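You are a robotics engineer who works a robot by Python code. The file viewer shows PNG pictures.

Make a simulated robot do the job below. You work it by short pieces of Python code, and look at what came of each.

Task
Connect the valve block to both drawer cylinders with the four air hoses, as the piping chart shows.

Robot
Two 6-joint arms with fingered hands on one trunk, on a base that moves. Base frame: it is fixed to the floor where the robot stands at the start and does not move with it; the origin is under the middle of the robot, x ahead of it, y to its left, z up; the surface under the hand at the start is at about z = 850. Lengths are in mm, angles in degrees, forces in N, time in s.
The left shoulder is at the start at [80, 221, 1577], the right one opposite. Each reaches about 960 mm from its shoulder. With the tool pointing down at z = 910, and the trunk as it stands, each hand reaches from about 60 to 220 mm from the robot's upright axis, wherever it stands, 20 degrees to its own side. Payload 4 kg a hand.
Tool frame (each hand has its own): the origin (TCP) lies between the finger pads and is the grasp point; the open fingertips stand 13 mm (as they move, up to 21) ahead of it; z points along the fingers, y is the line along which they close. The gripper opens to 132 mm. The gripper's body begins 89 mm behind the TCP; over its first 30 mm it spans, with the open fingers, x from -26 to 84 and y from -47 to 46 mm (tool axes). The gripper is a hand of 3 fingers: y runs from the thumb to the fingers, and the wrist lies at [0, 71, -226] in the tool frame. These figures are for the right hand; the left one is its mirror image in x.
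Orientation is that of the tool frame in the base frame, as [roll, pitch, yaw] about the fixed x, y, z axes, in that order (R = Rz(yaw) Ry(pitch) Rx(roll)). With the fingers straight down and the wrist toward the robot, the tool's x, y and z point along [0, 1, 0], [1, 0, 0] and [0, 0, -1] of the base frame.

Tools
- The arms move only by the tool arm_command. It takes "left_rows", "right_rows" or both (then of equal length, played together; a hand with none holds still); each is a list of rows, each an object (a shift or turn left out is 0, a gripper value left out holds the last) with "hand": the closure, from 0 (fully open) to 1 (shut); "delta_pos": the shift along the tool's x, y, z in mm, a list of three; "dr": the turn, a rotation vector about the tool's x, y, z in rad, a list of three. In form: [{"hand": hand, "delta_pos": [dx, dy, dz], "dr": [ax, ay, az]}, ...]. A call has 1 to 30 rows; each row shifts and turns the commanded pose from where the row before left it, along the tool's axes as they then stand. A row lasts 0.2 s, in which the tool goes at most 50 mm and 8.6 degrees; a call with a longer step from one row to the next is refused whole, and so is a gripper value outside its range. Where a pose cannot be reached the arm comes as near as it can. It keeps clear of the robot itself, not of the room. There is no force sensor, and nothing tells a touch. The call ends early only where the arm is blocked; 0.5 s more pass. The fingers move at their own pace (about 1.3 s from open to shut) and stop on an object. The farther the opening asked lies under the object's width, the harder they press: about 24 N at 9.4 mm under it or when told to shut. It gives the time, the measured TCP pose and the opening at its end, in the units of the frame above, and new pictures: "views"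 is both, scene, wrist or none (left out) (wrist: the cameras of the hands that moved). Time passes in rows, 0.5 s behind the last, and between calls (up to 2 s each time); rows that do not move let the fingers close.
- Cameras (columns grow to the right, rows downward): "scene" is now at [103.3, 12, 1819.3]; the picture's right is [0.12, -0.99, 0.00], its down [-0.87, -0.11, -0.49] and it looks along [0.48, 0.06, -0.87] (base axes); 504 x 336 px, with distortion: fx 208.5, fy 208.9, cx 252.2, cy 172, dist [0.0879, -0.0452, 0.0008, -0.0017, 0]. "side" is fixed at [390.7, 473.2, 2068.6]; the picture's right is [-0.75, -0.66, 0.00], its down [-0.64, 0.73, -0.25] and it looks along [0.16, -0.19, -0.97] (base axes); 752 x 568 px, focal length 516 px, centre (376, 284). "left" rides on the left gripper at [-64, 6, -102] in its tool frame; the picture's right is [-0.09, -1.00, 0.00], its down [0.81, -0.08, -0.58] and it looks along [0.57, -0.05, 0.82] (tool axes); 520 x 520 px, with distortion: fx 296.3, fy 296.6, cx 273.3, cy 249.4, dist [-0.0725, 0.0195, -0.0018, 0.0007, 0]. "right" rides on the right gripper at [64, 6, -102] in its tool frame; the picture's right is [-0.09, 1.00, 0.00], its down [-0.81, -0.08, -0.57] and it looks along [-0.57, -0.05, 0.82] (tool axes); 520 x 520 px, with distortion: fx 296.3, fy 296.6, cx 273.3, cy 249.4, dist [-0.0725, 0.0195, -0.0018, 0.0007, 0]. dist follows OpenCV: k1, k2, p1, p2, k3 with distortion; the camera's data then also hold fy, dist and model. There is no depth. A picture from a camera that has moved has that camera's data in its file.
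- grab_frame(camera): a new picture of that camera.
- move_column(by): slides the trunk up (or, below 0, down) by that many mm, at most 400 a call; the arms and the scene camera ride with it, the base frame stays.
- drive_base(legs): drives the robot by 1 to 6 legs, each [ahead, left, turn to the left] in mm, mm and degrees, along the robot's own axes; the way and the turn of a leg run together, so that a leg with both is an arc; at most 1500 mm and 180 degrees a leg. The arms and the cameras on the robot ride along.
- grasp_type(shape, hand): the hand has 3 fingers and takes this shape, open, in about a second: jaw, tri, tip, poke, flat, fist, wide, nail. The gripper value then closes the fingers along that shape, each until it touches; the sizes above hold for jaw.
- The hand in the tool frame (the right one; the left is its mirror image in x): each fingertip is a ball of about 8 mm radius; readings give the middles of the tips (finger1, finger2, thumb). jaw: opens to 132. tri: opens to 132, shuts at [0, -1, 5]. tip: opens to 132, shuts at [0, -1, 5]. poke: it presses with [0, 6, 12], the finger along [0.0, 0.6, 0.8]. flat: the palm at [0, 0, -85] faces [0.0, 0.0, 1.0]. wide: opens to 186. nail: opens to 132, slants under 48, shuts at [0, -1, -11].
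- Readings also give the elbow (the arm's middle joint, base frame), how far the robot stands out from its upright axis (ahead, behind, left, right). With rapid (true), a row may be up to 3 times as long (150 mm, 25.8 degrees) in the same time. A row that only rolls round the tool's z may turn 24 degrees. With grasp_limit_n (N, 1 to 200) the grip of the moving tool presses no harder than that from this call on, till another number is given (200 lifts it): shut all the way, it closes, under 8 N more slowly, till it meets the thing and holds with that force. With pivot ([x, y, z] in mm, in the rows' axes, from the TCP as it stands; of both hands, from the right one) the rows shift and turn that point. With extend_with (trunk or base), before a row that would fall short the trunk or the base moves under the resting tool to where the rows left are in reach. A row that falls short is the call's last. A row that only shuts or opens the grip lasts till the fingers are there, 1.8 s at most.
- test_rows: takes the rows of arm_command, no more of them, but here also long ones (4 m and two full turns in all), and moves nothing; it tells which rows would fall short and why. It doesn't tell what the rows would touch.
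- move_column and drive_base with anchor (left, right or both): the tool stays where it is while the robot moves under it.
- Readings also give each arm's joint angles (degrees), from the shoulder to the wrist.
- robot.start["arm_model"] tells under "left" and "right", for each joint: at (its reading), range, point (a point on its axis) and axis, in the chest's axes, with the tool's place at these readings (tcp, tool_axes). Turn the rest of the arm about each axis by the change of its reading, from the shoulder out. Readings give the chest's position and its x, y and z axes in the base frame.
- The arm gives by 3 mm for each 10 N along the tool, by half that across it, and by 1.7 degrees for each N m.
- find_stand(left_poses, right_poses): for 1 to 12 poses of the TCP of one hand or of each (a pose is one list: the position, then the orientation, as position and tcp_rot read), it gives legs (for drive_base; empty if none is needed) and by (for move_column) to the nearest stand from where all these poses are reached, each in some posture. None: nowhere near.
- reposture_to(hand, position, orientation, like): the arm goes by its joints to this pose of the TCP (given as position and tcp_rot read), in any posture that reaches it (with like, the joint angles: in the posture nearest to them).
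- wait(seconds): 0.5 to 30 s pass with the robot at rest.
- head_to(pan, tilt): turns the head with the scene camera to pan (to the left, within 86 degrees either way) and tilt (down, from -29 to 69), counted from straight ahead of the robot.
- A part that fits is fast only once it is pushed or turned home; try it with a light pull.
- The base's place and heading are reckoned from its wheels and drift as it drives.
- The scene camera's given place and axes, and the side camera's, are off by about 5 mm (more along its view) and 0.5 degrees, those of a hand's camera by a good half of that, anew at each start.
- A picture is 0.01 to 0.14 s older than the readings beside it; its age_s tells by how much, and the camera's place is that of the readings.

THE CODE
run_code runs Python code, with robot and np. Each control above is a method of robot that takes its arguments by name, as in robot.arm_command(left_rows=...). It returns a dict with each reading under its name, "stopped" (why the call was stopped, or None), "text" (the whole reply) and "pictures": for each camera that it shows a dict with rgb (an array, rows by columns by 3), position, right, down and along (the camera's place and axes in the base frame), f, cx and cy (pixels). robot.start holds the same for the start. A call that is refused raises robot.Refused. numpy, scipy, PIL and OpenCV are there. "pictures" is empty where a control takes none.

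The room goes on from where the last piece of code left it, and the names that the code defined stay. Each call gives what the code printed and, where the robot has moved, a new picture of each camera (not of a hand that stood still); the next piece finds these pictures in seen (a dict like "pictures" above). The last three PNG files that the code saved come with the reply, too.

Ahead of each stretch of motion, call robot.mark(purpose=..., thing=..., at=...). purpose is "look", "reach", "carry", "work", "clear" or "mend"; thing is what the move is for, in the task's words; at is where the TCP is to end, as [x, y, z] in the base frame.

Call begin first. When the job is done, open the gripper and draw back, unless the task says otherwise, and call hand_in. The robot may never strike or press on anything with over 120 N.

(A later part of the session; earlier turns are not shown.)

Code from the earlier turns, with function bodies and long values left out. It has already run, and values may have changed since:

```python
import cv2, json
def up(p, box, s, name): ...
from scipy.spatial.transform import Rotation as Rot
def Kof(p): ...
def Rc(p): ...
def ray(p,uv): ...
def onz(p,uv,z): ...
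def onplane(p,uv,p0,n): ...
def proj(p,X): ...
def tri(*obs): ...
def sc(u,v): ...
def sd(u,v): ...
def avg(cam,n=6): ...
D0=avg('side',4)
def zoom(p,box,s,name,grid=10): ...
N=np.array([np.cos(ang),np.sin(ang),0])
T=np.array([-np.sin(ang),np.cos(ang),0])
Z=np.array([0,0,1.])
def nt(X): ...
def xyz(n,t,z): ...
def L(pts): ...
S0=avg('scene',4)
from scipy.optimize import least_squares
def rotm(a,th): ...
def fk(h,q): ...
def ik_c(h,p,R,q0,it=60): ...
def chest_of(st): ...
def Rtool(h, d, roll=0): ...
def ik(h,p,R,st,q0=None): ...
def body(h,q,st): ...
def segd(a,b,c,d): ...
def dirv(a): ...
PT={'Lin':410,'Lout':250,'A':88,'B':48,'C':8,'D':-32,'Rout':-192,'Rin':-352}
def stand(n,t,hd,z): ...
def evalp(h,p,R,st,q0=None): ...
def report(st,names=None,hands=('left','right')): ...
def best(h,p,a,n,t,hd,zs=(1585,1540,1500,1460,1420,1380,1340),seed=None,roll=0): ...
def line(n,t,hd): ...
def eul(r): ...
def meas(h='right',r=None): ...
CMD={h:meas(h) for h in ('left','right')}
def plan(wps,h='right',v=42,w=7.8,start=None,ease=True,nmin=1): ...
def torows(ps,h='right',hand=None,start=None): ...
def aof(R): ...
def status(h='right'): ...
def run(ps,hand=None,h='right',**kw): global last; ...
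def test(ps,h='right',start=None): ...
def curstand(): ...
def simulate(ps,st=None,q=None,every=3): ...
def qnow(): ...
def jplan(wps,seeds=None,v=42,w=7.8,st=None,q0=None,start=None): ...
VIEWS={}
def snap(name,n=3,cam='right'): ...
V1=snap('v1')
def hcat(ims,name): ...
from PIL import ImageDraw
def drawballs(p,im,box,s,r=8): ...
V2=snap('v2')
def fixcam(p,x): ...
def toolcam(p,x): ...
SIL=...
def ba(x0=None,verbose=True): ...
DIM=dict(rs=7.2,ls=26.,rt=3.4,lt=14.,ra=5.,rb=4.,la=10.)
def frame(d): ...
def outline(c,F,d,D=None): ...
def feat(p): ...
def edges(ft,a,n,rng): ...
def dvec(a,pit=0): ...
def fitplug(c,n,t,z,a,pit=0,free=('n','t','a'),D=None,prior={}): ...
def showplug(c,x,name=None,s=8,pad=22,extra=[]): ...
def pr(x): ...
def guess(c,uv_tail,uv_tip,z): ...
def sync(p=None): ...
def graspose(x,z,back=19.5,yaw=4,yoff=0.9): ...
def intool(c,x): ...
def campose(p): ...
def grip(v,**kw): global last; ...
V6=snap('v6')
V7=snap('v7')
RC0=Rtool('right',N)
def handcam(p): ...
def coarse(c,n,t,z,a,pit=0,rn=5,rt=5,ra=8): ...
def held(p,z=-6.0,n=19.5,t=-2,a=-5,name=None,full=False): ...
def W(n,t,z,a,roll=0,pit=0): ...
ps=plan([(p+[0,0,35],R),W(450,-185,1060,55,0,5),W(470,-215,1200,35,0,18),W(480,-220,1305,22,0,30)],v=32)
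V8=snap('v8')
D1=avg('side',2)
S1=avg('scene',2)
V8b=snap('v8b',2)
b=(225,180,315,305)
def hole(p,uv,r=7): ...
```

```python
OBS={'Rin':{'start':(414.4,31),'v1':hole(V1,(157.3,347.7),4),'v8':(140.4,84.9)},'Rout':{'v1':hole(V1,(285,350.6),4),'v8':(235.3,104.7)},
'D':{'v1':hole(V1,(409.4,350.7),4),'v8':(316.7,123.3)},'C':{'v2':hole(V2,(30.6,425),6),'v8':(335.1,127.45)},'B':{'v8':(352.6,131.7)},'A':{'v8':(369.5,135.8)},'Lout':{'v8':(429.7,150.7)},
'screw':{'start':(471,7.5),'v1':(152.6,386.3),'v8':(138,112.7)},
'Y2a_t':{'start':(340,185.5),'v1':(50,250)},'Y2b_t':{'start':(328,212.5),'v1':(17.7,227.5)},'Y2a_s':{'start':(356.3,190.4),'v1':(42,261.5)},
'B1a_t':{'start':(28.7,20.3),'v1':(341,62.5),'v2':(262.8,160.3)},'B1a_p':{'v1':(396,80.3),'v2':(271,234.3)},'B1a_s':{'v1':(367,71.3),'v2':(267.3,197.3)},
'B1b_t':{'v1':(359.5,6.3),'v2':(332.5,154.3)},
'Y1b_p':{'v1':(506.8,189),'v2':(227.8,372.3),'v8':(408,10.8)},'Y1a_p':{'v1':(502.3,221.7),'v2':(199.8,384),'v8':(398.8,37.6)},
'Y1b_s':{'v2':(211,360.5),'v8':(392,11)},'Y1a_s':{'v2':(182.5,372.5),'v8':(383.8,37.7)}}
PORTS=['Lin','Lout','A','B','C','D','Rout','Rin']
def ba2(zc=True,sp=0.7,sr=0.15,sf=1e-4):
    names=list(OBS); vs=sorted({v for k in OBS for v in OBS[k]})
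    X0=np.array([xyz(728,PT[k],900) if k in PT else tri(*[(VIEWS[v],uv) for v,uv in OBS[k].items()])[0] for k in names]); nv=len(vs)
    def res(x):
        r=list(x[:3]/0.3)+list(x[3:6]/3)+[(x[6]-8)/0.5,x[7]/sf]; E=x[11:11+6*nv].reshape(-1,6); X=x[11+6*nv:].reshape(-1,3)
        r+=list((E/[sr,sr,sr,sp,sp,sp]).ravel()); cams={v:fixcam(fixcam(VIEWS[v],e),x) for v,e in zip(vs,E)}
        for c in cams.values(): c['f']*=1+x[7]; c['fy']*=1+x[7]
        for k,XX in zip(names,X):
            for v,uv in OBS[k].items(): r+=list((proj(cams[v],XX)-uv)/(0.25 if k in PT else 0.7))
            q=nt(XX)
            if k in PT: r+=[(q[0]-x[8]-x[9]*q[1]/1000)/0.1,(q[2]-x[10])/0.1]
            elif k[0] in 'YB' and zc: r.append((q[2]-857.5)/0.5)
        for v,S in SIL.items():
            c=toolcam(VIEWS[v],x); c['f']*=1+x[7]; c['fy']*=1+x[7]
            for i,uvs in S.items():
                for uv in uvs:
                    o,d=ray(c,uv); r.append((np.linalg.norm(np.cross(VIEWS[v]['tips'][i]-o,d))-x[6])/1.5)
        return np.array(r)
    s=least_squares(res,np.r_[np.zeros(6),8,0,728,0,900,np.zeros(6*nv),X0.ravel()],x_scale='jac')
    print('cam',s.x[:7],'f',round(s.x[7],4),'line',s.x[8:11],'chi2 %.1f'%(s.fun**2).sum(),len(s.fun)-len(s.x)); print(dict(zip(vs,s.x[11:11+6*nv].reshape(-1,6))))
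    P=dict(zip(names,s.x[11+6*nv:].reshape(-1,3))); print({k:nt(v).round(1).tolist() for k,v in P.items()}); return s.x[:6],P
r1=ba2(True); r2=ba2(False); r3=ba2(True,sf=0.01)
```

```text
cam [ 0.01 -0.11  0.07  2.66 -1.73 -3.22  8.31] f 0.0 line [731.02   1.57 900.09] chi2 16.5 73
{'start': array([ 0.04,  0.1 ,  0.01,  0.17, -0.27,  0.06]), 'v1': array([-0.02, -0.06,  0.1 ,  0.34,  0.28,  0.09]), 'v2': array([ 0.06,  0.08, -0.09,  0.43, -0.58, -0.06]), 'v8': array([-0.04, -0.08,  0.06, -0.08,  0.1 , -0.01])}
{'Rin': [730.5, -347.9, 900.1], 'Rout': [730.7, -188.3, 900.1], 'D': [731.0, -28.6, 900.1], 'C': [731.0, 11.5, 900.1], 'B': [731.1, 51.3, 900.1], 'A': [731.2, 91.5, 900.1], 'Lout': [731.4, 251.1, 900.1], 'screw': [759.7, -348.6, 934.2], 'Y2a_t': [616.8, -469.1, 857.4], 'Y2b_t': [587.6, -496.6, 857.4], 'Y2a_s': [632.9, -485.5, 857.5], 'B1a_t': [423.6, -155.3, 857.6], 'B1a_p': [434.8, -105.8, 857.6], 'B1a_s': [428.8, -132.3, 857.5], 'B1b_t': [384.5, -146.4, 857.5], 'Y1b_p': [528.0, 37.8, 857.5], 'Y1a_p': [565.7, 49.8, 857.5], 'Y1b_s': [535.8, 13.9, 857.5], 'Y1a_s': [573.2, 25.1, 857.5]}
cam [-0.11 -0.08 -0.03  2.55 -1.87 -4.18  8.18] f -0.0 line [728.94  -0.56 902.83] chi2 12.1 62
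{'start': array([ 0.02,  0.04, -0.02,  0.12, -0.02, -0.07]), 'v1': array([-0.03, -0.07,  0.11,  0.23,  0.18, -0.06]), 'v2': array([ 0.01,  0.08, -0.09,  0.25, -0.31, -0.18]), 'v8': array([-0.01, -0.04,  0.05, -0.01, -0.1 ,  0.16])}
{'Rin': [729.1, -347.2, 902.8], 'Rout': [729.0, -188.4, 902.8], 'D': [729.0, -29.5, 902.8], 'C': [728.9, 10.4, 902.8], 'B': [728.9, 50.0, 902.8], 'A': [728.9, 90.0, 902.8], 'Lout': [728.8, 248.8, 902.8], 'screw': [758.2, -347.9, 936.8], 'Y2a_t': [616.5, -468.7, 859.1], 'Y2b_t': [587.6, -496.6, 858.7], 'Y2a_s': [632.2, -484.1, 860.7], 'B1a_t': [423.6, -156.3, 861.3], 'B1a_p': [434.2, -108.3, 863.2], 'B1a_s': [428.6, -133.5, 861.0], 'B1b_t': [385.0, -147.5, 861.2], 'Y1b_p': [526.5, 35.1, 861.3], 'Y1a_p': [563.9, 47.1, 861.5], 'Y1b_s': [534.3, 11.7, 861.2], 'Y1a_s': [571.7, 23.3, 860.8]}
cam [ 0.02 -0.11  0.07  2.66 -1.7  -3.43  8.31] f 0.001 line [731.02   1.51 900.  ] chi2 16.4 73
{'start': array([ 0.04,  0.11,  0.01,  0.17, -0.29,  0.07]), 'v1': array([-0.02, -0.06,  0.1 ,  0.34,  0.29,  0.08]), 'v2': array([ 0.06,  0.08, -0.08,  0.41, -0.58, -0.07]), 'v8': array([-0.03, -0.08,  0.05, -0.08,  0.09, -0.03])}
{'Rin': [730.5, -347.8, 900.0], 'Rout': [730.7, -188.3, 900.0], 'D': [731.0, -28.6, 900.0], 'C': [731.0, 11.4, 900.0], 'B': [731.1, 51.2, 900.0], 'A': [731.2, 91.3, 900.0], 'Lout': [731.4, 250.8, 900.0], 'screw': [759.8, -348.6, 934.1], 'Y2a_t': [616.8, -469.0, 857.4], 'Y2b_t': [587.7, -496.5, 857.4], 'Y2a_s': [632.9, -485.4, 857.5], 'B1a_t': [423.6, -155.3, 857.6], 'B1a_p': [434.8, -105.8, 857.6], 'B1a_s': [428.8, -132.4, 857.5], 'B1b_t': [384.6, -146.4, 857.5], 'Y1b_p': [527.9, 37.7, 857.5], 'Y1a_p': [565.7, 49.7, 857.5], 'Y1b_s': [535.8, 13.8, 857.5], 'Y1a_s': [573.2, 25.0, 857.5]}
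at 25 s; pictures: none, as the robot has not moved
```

```python
CX=r1[0]; PT={'Lin':411.,'Lout':251.3,'A':91.5,'B':51.4,'C':11.5,'D':-28.5,'Rout':-188.3,'Rin':-348.}
c8=fixcam(V8,CX)
print('chart corner',[ (nt(a),e) for a,e in [tri((c8,(462.8,183.2)),(D0,(376.2,324.6))),tri((c8,(462.8,183.2)),(S0,(177.6,165))),tri((c8,(462.8,183.2)),(D0,(376.2,324.6)),(S0,(177.6,165)))]])
print('edge',nt(onz(c8,(519,195.8),1108)),nt(onz(c8,(462.8,183.2),1108)))
print('base',nt(onz(c8,(400,88),853)),nt(onz(fixcam(V2,CX),(168,415),853)))
for st in [(170,110,-24.65),(200,100,20),(260,105,20),(230,105,20)]:
    print(st)
    for k,w in {'B1b front':W(490,-150,863,-125),'B1b strip':W(645,-70,863,-86),'A':W(695,93,906,4),'A roll':W(695,93,906,4,-15),'Y1a':W(575,18,863,108)}.items():
        out=[]
        for zc in (1585,1540,1490):
            for q,cl in evalp('right',*w,stand(*st,zc)): out.append((zc,q.astype(int).tolist(),cl))
        print('  ',k,out)
```

```text
chart corner [(array([ 599.82,  109.56, 1116.73]), [0.2, 0.2]), (array([ 598.29,  114.46, 1111.06]), [5.3, 5.3]), (array([ 597.89,  111.79, 1113.01]), [4.2, 3.3, 6.8])]
edge [ 608.2   246.07 1108.  ] [ 608.17  122.49 1108.  ]
base [644.08 115.48 853.  ] [645.6  113.38 853.  ]
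(170, 110, -24.65)
   B1b front [(1585, [-15, 7, 68, 17, -111, 26], 305)]
   B1b strip []
   A [(1490, [-52, 44, 34, -36, -95, -64], 59)]
   A roll [(1540, [-47, 41, 32, -24, -82, -66], 81), (1490, [-47, 36, 49, -24, -94, -71], 69)]
   Y1a []
(200, 100, 20)
   B1b front [(1585, [49, -20, 95, 4, -115, 6], 289)]
   B1b strip []
   A [(1585, [-15, 7, 75, -34, -104, -60], 54), (1540, [-15, 6, 84, -36, -110, -65], 40)]
   A roll [(1585, [-8, 2, 83, -23, -96, -66], 74), (1540, [-8, 2, 91, -23, -103, -69], 67), (1490, [-8, 2, 100, -24, -110, -73], 60)]
   Y1a [(1585, [-5, -27, 99, -9, -33, -167], 147), (1540, [-5, -30, 109, -8, -40, -168], 147), (1490, [-6, -31, 118, -7, -47, -170], 147)]
(260, 105, 20)
   B1b front [(1585, [60, -27, 99, -3, -112, -5], 269)]
   B1b strip []
   A [(1585, [-20, -1, 85, -33, -107, -57], 53), (1540, [-20, -2, 93, -35, -114, -62], 41)]
   A roll [(1585, [-12, -6, 92, -22, -98, -63], 76), (1540, [-12, -7, 100, -23, -105, -66], 70), (1490, [-12, -7, 108, -24, -112, -69], 64)]
   Y1a [(1585, [-15, -35, 103, -22, -32, -148], 147), (1540, [-16, -37, 112, -18, -38, -152], 147), (1490, [-16, -40, 122, -16, -45, -155], 147)]
(230, 105, 20)
   B1b front [(1585, [54, -23, 97, 0, -114, 1], 280)]
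   B1b strip []
   A [(1585, [-17, 3, 80, -34, -105, -59], 53), (1540, [-17, 2, 89, -35, -112, -64], 39)]
   A roll [(1585, [-9, -2, 88, -23, -97, -65], 74), (1540, [-9, -3, 96, -23, -104, -68], 68), (1490, [-9, -3, 104, -24, -111, -72], 61)]
   Y1a [(1585, [-9, -31, 101, -13, -32, -160], 147), (1540, [-9, -34, 111, -11, -38, -163], 147), (1490, [-9, -36, 120, -10, -46, -165], 147)]
at 25 s; pictures: none, as the robot has not moved
```

```python
CH0,CH1=xyz(601,109,1117),xyz(601,540,1117)
CMD['right']=campose(V8)
end=W(580,-95,1045,12,0,6)
ps=plan([W(498,-197,1262,20,0,26),W(540,-145,1160,16,0,16),end],v=32)
q=simulate(ps,every=3); test(ps)
S2=stand(258,105,20,1577); x0,y0,h0,_=curstand()
th=np.radians(S2[2]-h0); Dv=rotm(Z,-np.radians(h0))@np.array([S2[0]-x0,S2[1]-y0,0]); leg=rotm(Z,-th/2)@Dv/np.sinc(th/2/np.pi); print(leg,np.degrees(th))
for s in np.linspace(0,1,6):
    d=rotm(Z,np.radians(h0)+s*th/2)@leg*s*np.sinc(s*th/2/np.pi); st=(x0+d[0],y0+d[1],h0+np.degrees(s*th),1577)
    q=simulate([end],st,q); print('   elbow',nt(body('right',q,st)[0][2]))
```

```text
0 [ 485. -212. 1290.] [ -32.   19.  127.  -33. -105. -115.] err 0.0 fore 526 wrist 507
3 [ 518. -173. 1215.] [ -38.   20.  110.  -39. -102. -105.] err 0.0 fore 435 wrist 411
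6 [ 548. -135. 1138.] [-42.  25.  90. -41. -99. -96.] err 0.0 fore 334 wrist 317
9 [ 576. -100. 1058.] [-44.  34.  62. -41. -94. -84.] err 0.0 fore 235 wrist 228
10 [ 580.  -95. 1045.] [-45.  36.  56. -40. -92. -82.] err 0.0 fore 218 wrist 213
every row is in reach
right fingertips at the last pose, as now bent (base frame): [[555.0, 155.0, 1041.0], [573.0, 171.0, 1044.0], [577.0, 145.0, 1045.0]]
[256.34 119.98   0.  ] 44.75
0 [ 580.  -95. 1045.] [-45.  36.  56. -40. -92. -82.] err 0.0 fore 218 wrist 213
   elbow [ 219.39 -147.48 1298.69]
0 [ 580.  -95. 1045.] [ -39.   20.   82.  -41. -102.  -86.] err 0.0 fore 218 wrist 213
   elbow [ 227.09 -164.54 1239.2 ]
0 [ 580.  -95. 1045.] [ -32.    6.  101.  -42. -107.  -87.] err 0.0 fore 218 wrist 213
   elbow [ 237.38 -176.43 1208.87]
0 [ 580.  -95. 1045.] [ -25.   -7.  116.  -43. -109.  -87.] err 0.0 fore 218 wrist 213
   elbow [ 242.77 -183.26 1200.1 ]
0 [ 580.  -95. 1045.] [ -15.  -22.  128.  -42. -107.  -86.] err 0.0 fore 218 wrist 213
   elbow [ 237.64 -179.52 1214.88]
0 [ 580.  -95. 1045.] [  2. -38. 137. -41. -96. -87.] err 0.0 fore 218 wrist 213
   elbow [ 215.56 -137.67 1256.87]
at 27 s; pictures: scene, side
```

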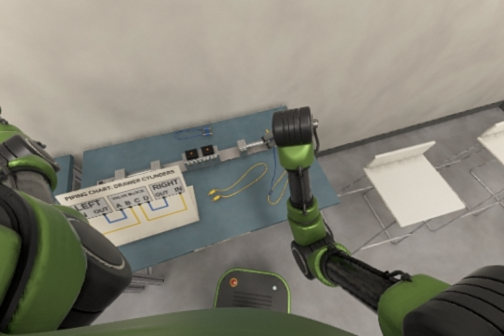

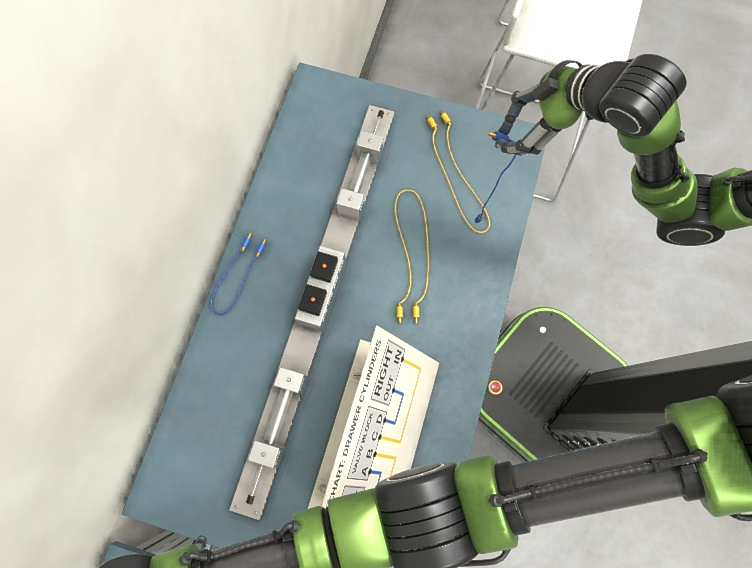

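```python
end=W(600,-82,1040,11,0,6)
ps=plan([W(497,-192,1268,20,0,26),W(545,-135,1165,16,0,16),end],v=30)
q=simulate(ps,every=4); test(ps)
robot.mark(purpose='carry',thing='blue air hose (near one), first plug to valve port A',at=[float(v) for v in xyz(711,93,906)])
run(ps,hand=1.0)
V9=snap('v9',2)
```

```text
0 [ 485. -210. 1292.] [ -32.   19.  127.  -34. -106. -115.] err 0.0 fore 526 wrist 507
4 [ 529. -153. 1201.] [ -40.   22.  105.  -40. -102. -103.] err 0.0 fore 407 wrist 382
8 [ 573. -107. 1103.] [-44.  31.  75. -41. -97. -89.] err 0.0 fore 278 wrist 263
11 [ 600.  -82. 1040.] [-45.  43.  44. -40. -89. -77.] err 0.0 fore 201 wrist 196
every row is in reach
right fingertips at the last pose, as now bent (base frame): [[568.0, 176.0, 1036.0], [586.0, 191.0, 1039.0], [590.0, 165.0, 1041.0]]
t 32.4 stopped None | nt [ 601.13  -84.52 1043.9 ] a 10.7 | meas-cmd [ 1.13 -2.52  3.9 ] rot [ 0.44 -0.4   0.35] | w 11.4
  tips [[12.8, 9.4, 4.6], [-11.6, 11.2, 5.5], [-0.1, -12.0, 2.4]] q [-45.0, 41.6, 0.0, 45.9, -40.8, -89.4, -76.8] chest [4.2, 4.8, 1576.5]
at 32 s; pictures: scene, right, side
```

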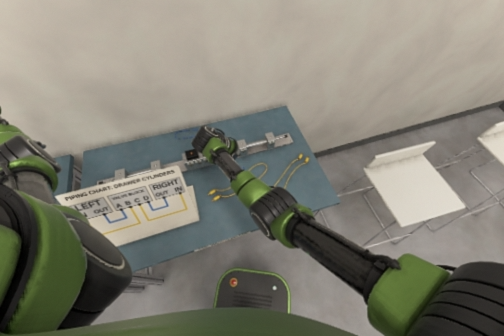

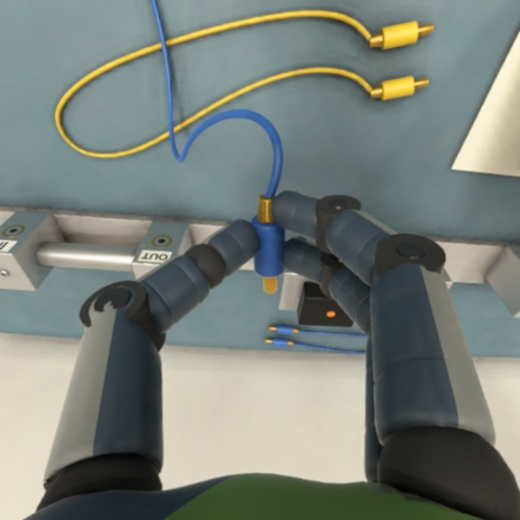

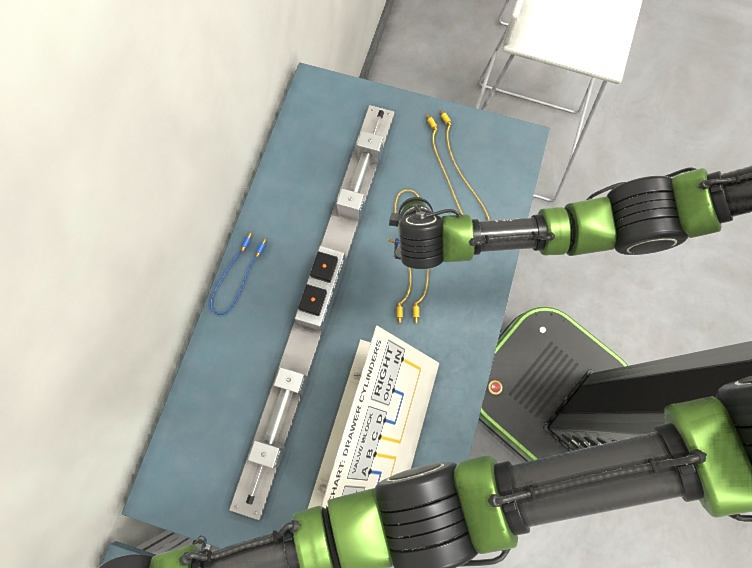

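```python
last=robot.drive_base(legs=[[256.3,120.0,44.75]],anchor='right'); print(last['text'])
V10=snap('v10',2); print(nt(campose(V9)[0]),nt(campose(V10)[0]))
print(nt([*last['robot x, y, heading'][:2],0]))
```

```text
time_s: 39.5
left_position: [-126.6, 1044.7, 1205.8]
left_tcp_rot: [-179.9, 0.0, 136.2]
left_gripper_width: 131.7
left_shape: jaw
left_fingertips: [[-11.6, 73.1, 4.8], [11.7, 74.1, 4.6], [0.1, -75.6, 4.3]]
left_joint angles: [56.7, 63.4, 0.0, 31.3, -36.2, -114.5, -66.3]
left_elbow: [1.7, 760.1, 1442.9]
right_position: [576.6, 186.2, 1045.5]
right_tcp_rot: [-179.9, 6.2, -143.0]
right_gripper_width: 10.8
right_shape: jaw
right_fingertips: [[12.2, 10.5, 3.9], [-11.6, 11.2, 5.5], [0.5, -11.0, 2.1]]
right_joint angles: [1.5, -33.9, 0.0, 134.3, -41.0, -98.1, -86.8]
right_elbow: [273.5, -16.8, 1243.6]
trunk travel left (down, up): [-830.0, 10.0]
robot x, y, heading: [183.8, 206.1, 46.4]
stands out: [528.0, 290.0, 858.0, 357.0]
chest position: [182.0, 208.6, 1576.9]
chest axes: [[0.6922, 0.7217, -0.001], [-0.7217, 0.6922, -0.0015], [-0.0004, 0.0017, 1.0]]
head pan, tilt: [6.9, 60.7]
[ 601.53  -83.67 1043.17] [ 601.92  -72.43 1043.77]
[253.01 110.66   0.  ]
at 40 s; pictures: scene, right, left, side
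```

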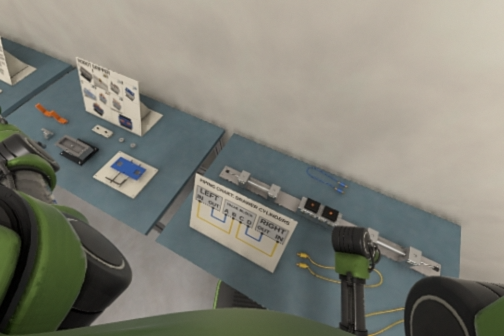

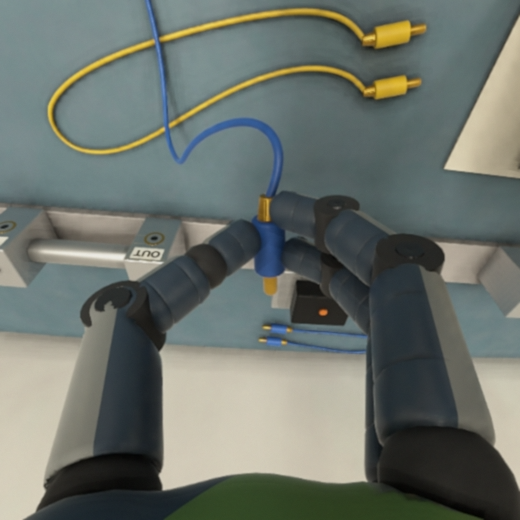

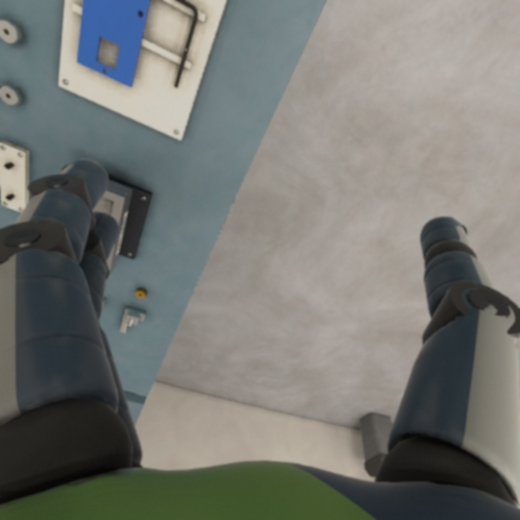

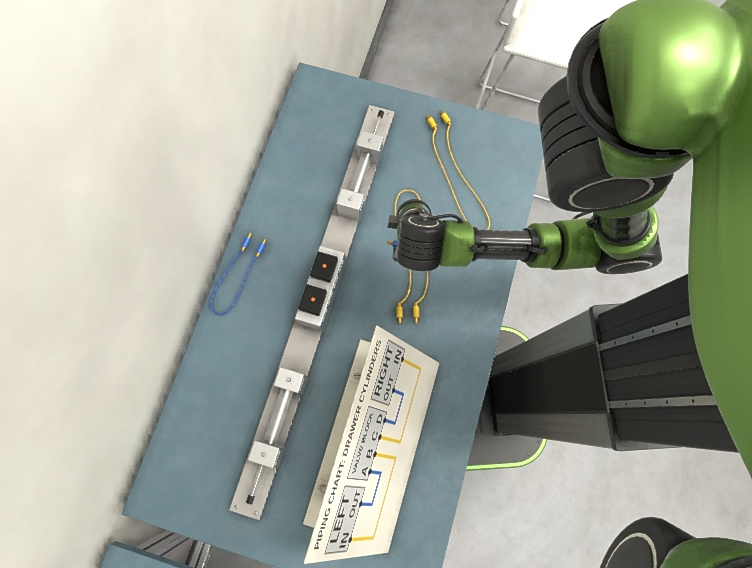

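```python
def track(p,q,uv,r=14,s=25):
    a=cv2.cvtColor(p['rgb'],cv2.COLOR_RGB2LAB).astype(np.float32); b=cv2.cvtColor(q['rgb'],cv2.COLOR_RGB2LAB).astype(np.float32); u,v=map(int,uv)
    t=a[max(0,v-r):v+r+1,max(0,u-r):u+r+1]; x0,y0=max(0,u-r-s),max(0,v-r-s); m=cv2.matchTemplate(b[y0:v+r+s,x0:u+r+s],t,cv2.TM_CCOEFF_NORMED); _,mx,_,(i,j)=cv2.minMaxLoc(m)
    di=(m[j,i-1]-m[j,i+1])/(2*(m[j,i-1]-2*m[j,i]+m[j,i+1])); dj=(m[j-1,i]-m[j+1,i])/(2*(m[j-1,i]-2*m[j,i]+m[j+1,i]))
    return (x0+i+di+u-max(0,u-r),y0+j+dj+v-max(0,v-r)),mx
c9,c10=fixcam(V9,CX),fixcam(V10,CX); A_=[];B_=[]
for uv,z in [((400,35),857.5),((398,87),857.5),((161,241),900),((455,168),853),((283,335),857.5),((331,314),953)]:
    uv2,m=track(V9,V10,uv,r=14 if z!=953 else 6); a,b=onz(c9,uv,z),onz(c10,uv2,z); print(np.round(uv2,1),round(m,2),nt(a),nt(b-a)); A_.append(a[:2]);B_.append(b[:2])
A_,B_=np.array(A_),np.array(B_); ca,cb=A_.mean(0),B_.mean(0); H=(A_-ca).T@(B_-cb); dth=np.arctan2(H[0,1]-H[1,0],H[0,0]+H[1,1]); print('rot',np.degrees(dth))
RD=rotm(Z,dth); TD=np.r_[cb,0]-RD@np.r_[ca,0]; print(TD,(np.c_[A_,np.zeros(len(A_))]@RD.T+TD)[:,:2]-B_)
```

```text
[394.1  34.2] 0.99 [535.56  13.63 857.5 ] [-2.97  5.44  0.  ]
[391.1  86.2] 0.99 [572.67  25.22 857.5 ] [-3.08  5.15  0.  ]
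[153.4 238.2] 0.98 [ 731.52 -188.81  900.  ] [-0.07  8.35  0.  ]
[447.6 168. ] 0.99 [642.3  116.07 853.  ] [-4.77  5.94  0.  ]
[276.5 334.2] 0.98 [963.44 -31.45 857.5 ] [-3.7  11.61  0.  ]
[323.4 312.5] 0.96 [770.15  -5.43 953.  ] [-3.65  8.35  0.  ]
rot 0.881225596112094
[-1.46 -4.34  0.  ] [[-0.17 -0.67]
 [-0.6   0.08]
 [-0.06 -0.48]
 [-0.45  0.44]
 [ 0.9   0.27]
 [ 0.39  0.36]]
at 40 s; pictures: none, as the robot has not moved
```

```python
O=np.zeros(3); N0,T0=N.copy(),T.copy(); RDtot=np.eye(3)
def nt(X): X=np.array(X,float)-O; return np.stack([X@N,X@T,X@Z],-1)
def ntv(X): X=np.array(X,float); return np.stack([X@N,X@T,X@Z],-1)
def xyz(n,t,z): return O+n*N+t*T+z*Z
def reframe(RD,TD):
    global O,N,T,CH0,CH1,RDtot,RC0
    O=RD@O+TD; N=RD@N; T=RD@T; RDtot=RD@RDtot; CH0,CH1=xyz(601,109,1117),xyz(601,540,1117); RC0=Rtool('right',N)
reframe(RD,TD)
def sidecam(n=2):
    p=avg('side',n); p['position']=RDtot@p['position']+O
    for k in ('right','down','along'): p[k]=RDtot@p[k]
    return p
def handcam(p):
    c=toolcam(p,CX); q=dict(c); q['position']=O+RC0@c['position']; q['right'],q['down'],q['along']=(RC0@Rc(c)).T; return q
def stand(n,t,hd,z): p=xyz(n,t,0); return (p[0],p[1],np.degrees(np.arctan2(N[1],N[0]))+hd,z)
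def status(h='right'):
    p,R=meas(h); pc,Rc_=CMD[h]
    print('t',last['time_s'],'stopped',last['stopped'],'| nt',nt(p),'a %.1f'%aof(R),'| meas-cmd',ntv(p-pc),'rot',np.degrees(Rot.from_matrix(Rc_.T@R).as_rotvec()),'| w',last[h+'_gripper_width'])
    print('  tips',last[h+'_fingertips'],'q',last[h+'_joint angles'],'chest',last['chest position'])
def plugpose(H,n,t,z,roll=0):
    """hand pose that puts the held plug's sleeve front at (n,t,z), pointing along N"""
    Ft=RC0.T@(H['n']*N+H['t']*T+H['z']*Z); d=dvec(H['a'],H['pit']); ax=np.cross(d,N); s=np.linalg.norm(ax)
    A=rotm(ax,np.arcsin(s)) if s>1e-9 else np.eye(3)
    R=rotm(N,-np.radians(roll))@A@RC0; return xyz(n,t,z)-R@Ft,R
H10=held(V10,z=-6.5,name='a.png'); H=H10[0]
CMD['right']=campose(V10)
for roll in (-10,-20,-28):
    for n in (695,731): print(roll,n,end=' '); simulate([plugpose(H,n,91.5,900,roll)])
pre=plugpose(H,695,91.5,900,-20)
ps=plan([W(655,10,985,7,-12,2),pre],v=30); simulate(ps,every=1); test(ps)
```

```text
{'n': 19.7, 't': -1.49, 'z': -6.5, 'a': -5.46, 'pit': 0.0, 'rs': 7.55, 'ls': 26.85, 'rt': 3.2, 'lt': 13.55, 'ra': 5.0, 'rb': 3.7, 'la': 10.0, 'rms': 0.25}
{'n': 24.99, 't': -2.15, 'z': -11.64, 'a': -4.63, 'pit': 9.1, 'rs': 7.55, 'ls': 26.85, 'rt': 3.2, 'lt': 13.55, 'ra': 5.0, 'rb': 3.7, 'la': 10.0, 'rms': 0.24}
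-10 695 0 [675.  90. 906.] [ -15.   -9.   96.  -27. -101.  -61.] err 0.1 fore 49 wrist 69
-10 731 0 [711.  90. 906.] [ -12.   -4.   91.  -27. -100.  -64.] err 0.1 fore 63 wrist 105
-20 695 0 [675.  89. 906.] [ -8. -12.  99. -19. -94. -66.] err 0.0 fore 71 wrist 79
-20 731 0 [711.  89. 906.] [ -5.  -7.  95. -19. -93. -69.] err 0.1 fore 85 wrist 112
-28 695 0 [675.  88. 906.] [ -2. -14. 100. -12. -88. -71.] err 0.0 fore 92 wrist 97
-28 731 0 [711.  88. 906.] [  0.  -9.  96. -12. -88. -73.] err 0.1 fore 104 wrist 125
0 [ 612.  -67. 1038.] [   1.  -32.  133.  -40. -100.  -87.] err 0.0 fore 193 wrist 185
1 [ 626.  -46. 1025.] [  -0.  -28.  129.  -37. -102.  -85.] err 0.0 fore 177 wrist 168
2 [ 638.  -24. 1011.] [  -1.  -24.  125.  -34. -103.  -83.] err 0.0 fore 162 wrist 151
3 [649.  -2. 995.] [  -2.  -21.  121.  -30. -104.  -81.] err 0.0 fore 148 wrist 136
4 [659.  19. 977.] [  -3.  -18.  116.  -27. -103.  -78.] err 0.0 fore 132 wrist 122
5 [666.  40. 958.] [  -4.  -16.  111.  -25. -101.  -74.] err 0.0 fore 114 wrist 107
6 [671.  60. 938.] [ -6. -15. 107. -22. -98. -71.] err 0.0 fore 96 wrist 94
7 [674.  79. 917.] [ -8. -13. 102. -20. -95. -67.] err 0.0 fore 79 wrist 83
8 [675.  89. 906.] [ -8. -12.  99. -19. -94. -66.] err 0.0 fore 71 wrist 79
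every row is in reach
right fingertips at the last pose, as now bent (base frame): [[554.0, 371.0, 906.0], [574.0, 385.0, 907.0], [575.0, 360.0, 901.0]]
at 40 s; pictures: scene, side, a.png
```

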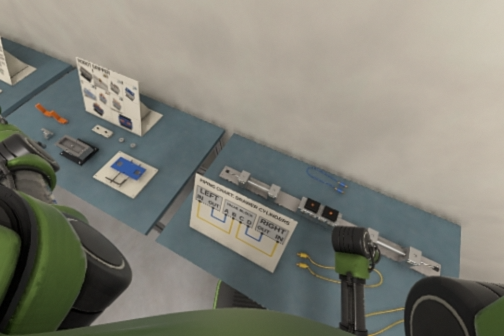

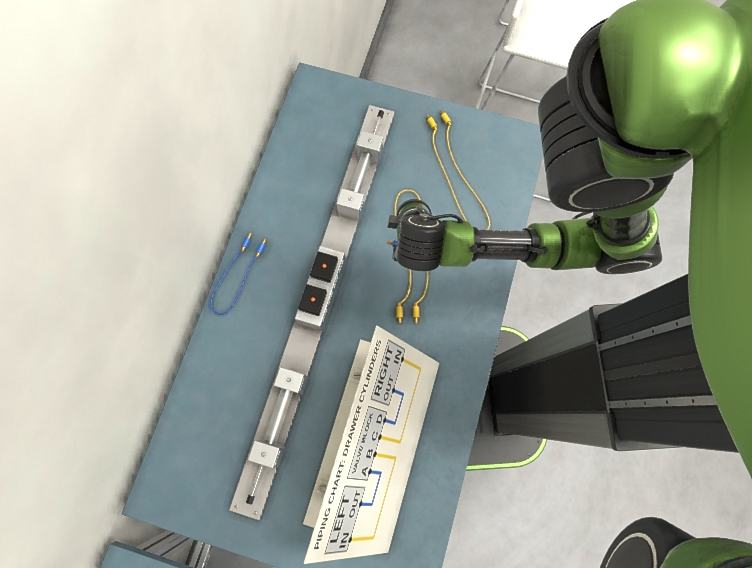

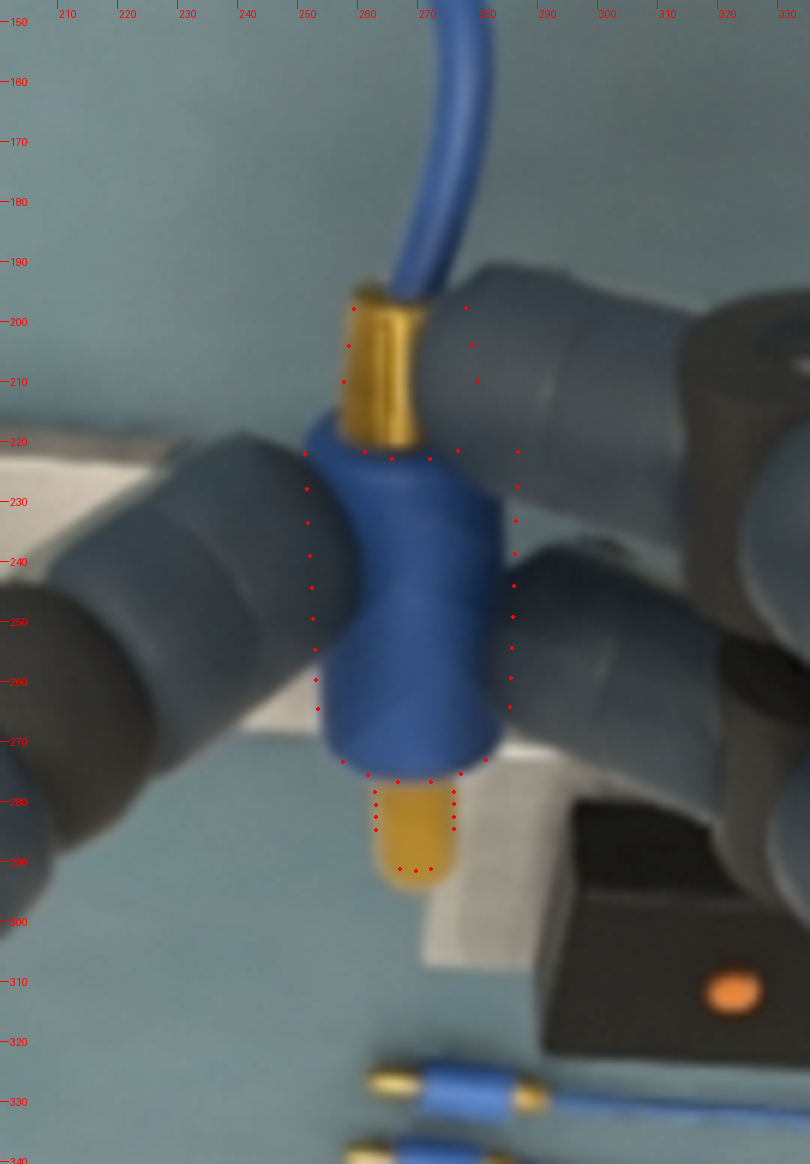

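```python
def lin(p): return (p['rgb']/255.)**2.2
def width(p,v,u0,u1,bgl,bgr,fgl,fgr):
    row=p['rgb'][v].astype(float); out=[]
    for a,b in ((bgl,fgl),(bgr,fgr)):
        B,F_=row[a],row[b]; seg=row[min(a,b):max(a,b)+1]; al=((seg-B)@(F_-B))/((F_-B)@(F_-B)); s=al.sum()-.5
        out.append(b-s if a<b else b+s)
    return np.round(out,2),round(out[1]-out[0],2)
for nm,p in [('v6',V6),('v7',V7),('v8',V8),('v9',V9),('v10',V10)]:
    col=p['rgb'][185:305,266:269].astype(float).mean(1) if nm!='v6' else p['rgb'][185:305,269:272].astype(float).mean(1)
    br=col[:,0]-col[:,2]; 
    zc=[round(185+i+ (0-br[i])/(br[i+1]-br[i]),1) for i in range(len(br)-1) if br[i]*br[i+1]<0]
    yb=col[:,0]-col[:,2]; k=np.argmax(yb[90:])+90; th=(yb[k]+yb[-1])/2; e=[round(185+i+(th-yb[i])/(yb[i+1]-yb[i]),1) for i in range(k,len(yb)-1) if (yb[i]-th)*(yb[i+1]-th)<0][:1]
    print(nm,'crossings',zc,'tip end',e)
print(width(V7,262,0,0,246,288,256,278),width(V8,264,0,0,248,290,258,278),width(V8,231,0,0,248,287,258,280))
# overlay on the side picture taken with V8 (old frame)
tp,tR=campose(V8); Dn=dict(D1)
def overlay(n,t,z,a,pit,shift):
    box=np.array((478,112,530,160)); s=12; im=zoom(D1,tuple(box),s,None); d=ImageDraw.Draw(im)
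    def ln(P,col): d.line([tuple(x) for x in (proj(D1,P)+shift-box[:2]+.5)*s],fill=col)
    th=np.linspace(0,2*np.pi,30)[:,None]
    for tt in V8['tips']:
        c=tp+tR@tt; v=c-D1['position']; v/=np.linalg.norm(v); e1,e2=frame(v); ln(c+8.3*(np.cos(th)*e1+np.sin(th)*e2),'red')
    F=tp+tR@np.array([-n,t,-z]); dd=tR@np.array([-np.cos(np.radians(a))*np.cos(np.radians(pit)),np.sin(np.radians(a)),-np.sin(np.radians(pit))]); e1,e2=frame(dd)
    for l,r in ((0,7.5),(-26.8,7.5),(0,3.2),(13.5,3.2),(-36.8,3.7)): ln(F+l*dd+r*(np.cos(th)*e1+np.sin(th)*e2),'yellow')
    for q,rr in (((-12.3-9.5,29,-13.5),2),((-12.3-11,40,-47),2)): ln(tp+tR@np.array(q)+rr*(np.cos(th)*e1+np.sin(th)*e2),'lime')
    return im
hcat([overlay(19.7,-1.8,-6,-5,0,np.array([0,0])),overlay(24.4,-2.4,-11,-4.4,5.4,np.array([0,0]))],'a.png')
```

```text
v6 crossings [np.float64(207.3), np.float64(232.3), np.float64(282.7), np.float64(298.7)] tip end [np.float64(296.8)]
v7 crossings [np.float64(197.8), np.float64(223.5), np.float64(275.5), np.float64(292.4)] tip end [np.float64(290.4)]
v8 crossings [np.float64(185.2), np.float64(197.6), np.float64(223.7), np.float64(276.6)] tip end [np.float64(292.0)]
v9 crossings [np.float64(197.7), np.float64(223.2), np.float64(276.5), np.float64(293.9)] tip end [np.float64(292.2)]
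v10 crossings [np.float64(196.4), np.float64(222.1), np.float64(276.6), np.float64(295.6)] tip end [np.float64(293.9)]
(array([252.98, 282.87]), np.float64(29.89)) (array([253.46, 281.42]), np.float64(27.96)) (array([256.96, 284.58]), np.float64(27.62))
at 40 s; pictures: a.png
```

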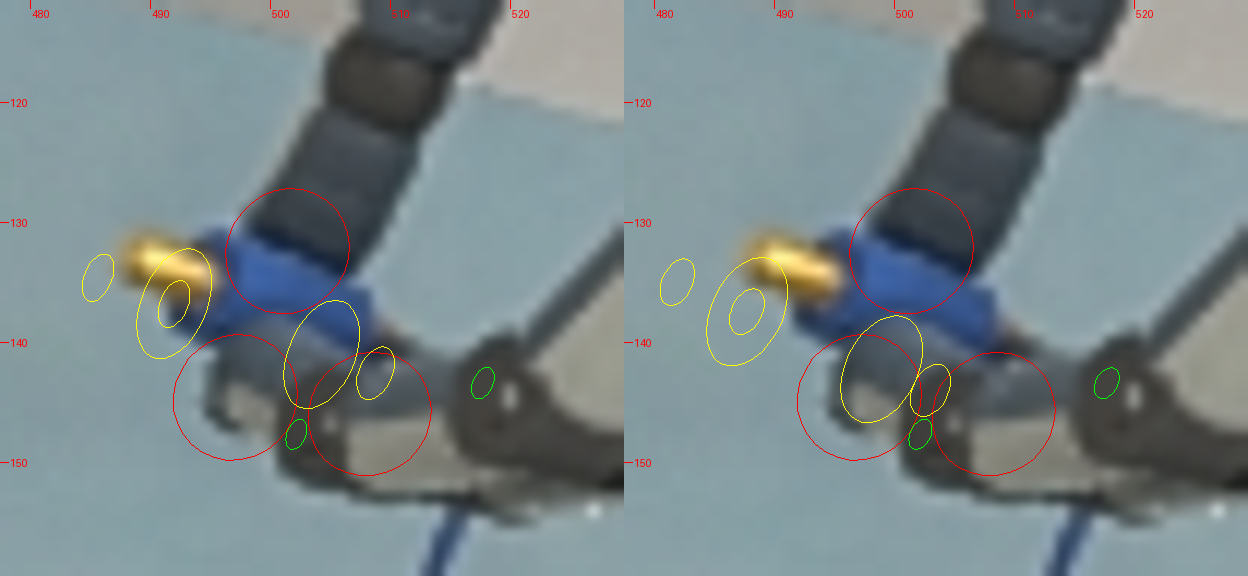

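```python
# outline order: 18 sleeve sides (rear->front, pairs), 8 tip sides, 6 tail sides, 6 front arc, 3 tip end, 4 tail/sleeve arc
def fitheld(p,H0,z0=-6.0,name=None,use=None):
    c=handcam(p); ft=feat(c); x=dict(H0); x.update(DIM)
    def ol(x):
        z=z0+x['n']*np.tan(np.radians(x['pit'])); x['z']=z
        return outline(c,xyz(x['n'],x['t'],z),dvec(x['a'],x['pit']),x)
    A,Nn=ol(x); m=np.ones(len(A)); left=Nn[:,0]<0
    m[:18]=0; m[16:18]=.5; m[0:2]=left[0:2]*1.; m[26:32]=left[26:32]*.5
    m[41:45]=A[41:45,0]<A[41:45,0].max()-1
    if use is not None: m=m*use
    free=('n','t','a','pit')
    for rng in (4,3,2,1.5):
        A,Nn=ol(x); E,g=edges(ft,A,Nn,rng); w=np.clip(g/12,0,1)*m
        def res(v):
            y=dict(x); y.update(zip(free,v)); return ((ol(y)[0]-E)*Nn).sum(1)*w
        s=least_squares(res,[x[k] for k in free],loss='soft_l1',f_scale=.4); x.update(zip(free,s.x))
    ol(x); x['rms']=float(np.sqrt((s.fun**2).sum()/(m>0).sum()))
    tip=np.array([x['n'],x['t'],x['z']])+ntv(dvec(x['a'],x['pit']))*DIM['lt']
    print({k:round(float(x[k]),2) for k in ('n','t','z','a','pit','rms')},'tip',tip)
    if name: showplug(c,x,name,6,50)
    return x
for p in (V7,V8,V9): fitheld(p,H)
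H=fitheld(V10,H,name='a.png')
```

```text
{'n': 18.98, 't': -2.05, 'z': -6.4, 'a': -4.73, 'pit': -1.19, 'rms': 0.22} tip [32.48 -3.17 -6.68]
{'n': 19.37, 't': -1.57, 'z': -5.81, 'a': -5.38, 'pit': 0.55, 'rms': 0.3} tip [32.86 -2.84 -5.68]
{'n': 19.31, 't': -1.47, 'z': -5.79, 'a': -5.39, 'pit': 0.62, 'rms': 0.36} tip [32.8  -2.75 -5.65]
{'n': 19.08, 't': -1.34, 'z': -4.99, 'a': -5.52, 'pit': 3.04, 'rms': 0.43} tip [32.55 -2.64 -4.27]
at 40 s; pictures: a.png
```

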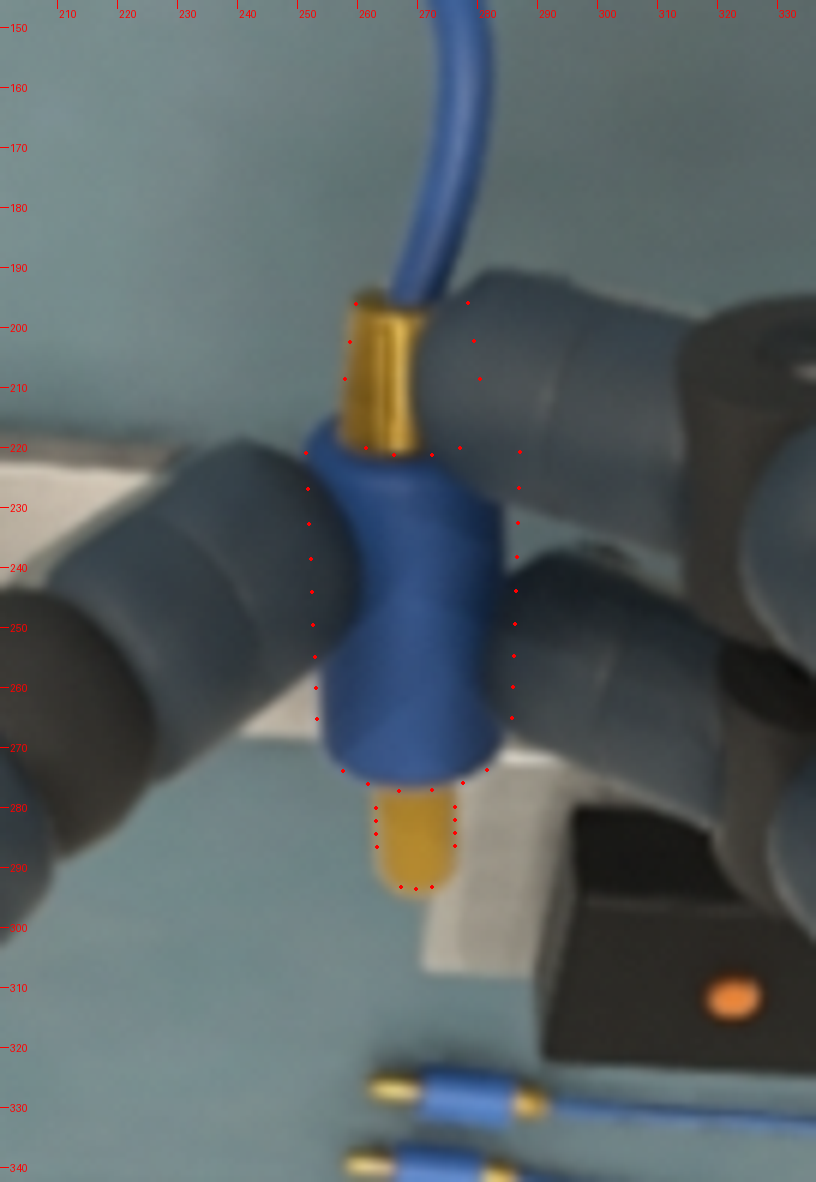

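```python
pre=plugpose(H,700,91.5,900,-20)
ps=plan([W(655,10,985,7,-12,0),pre],v=30); simulate(ps[-1:])
run(ps,hand=1.0)
V11=snap('v11'); H=fitheld(V11,H); c=fixcam(V11,CX)
showplug(handcam(V11),H,'a.png',6,70,extra=[proj(c,xyz(731,91.5,900))])
```

```text
0 [681.  89. 905.] [ -7. -10.  97. -18. -95. -69.] err 0.1 fore 77 wrist 94
t 41.9 stopped None | nt [683.16  89.76 907.  ] a 6.2 | meas-cmd [1.99 0.77 1.53] rot [0.15 0.19 0.13] | w 0.0
  tips [[11.9, 6.0, 5.7], [-11.7, 6.3, 5.6], [0.3, -7.1, 4.0]] q [-7.1, -9.6, 0.0, 96.4, -18.2, -95.1, -69.0] chest [182.1, 209.1, 1575.7]
{'n': 14.48, 't': -1.34, 'z': 0.88, 'a': -2.24, 'pit': 25.43, 'rms': 0.31} tip [26.7  -1.82  6.7 ]
at 42 s; pictures: scene, right, side, a.png
```

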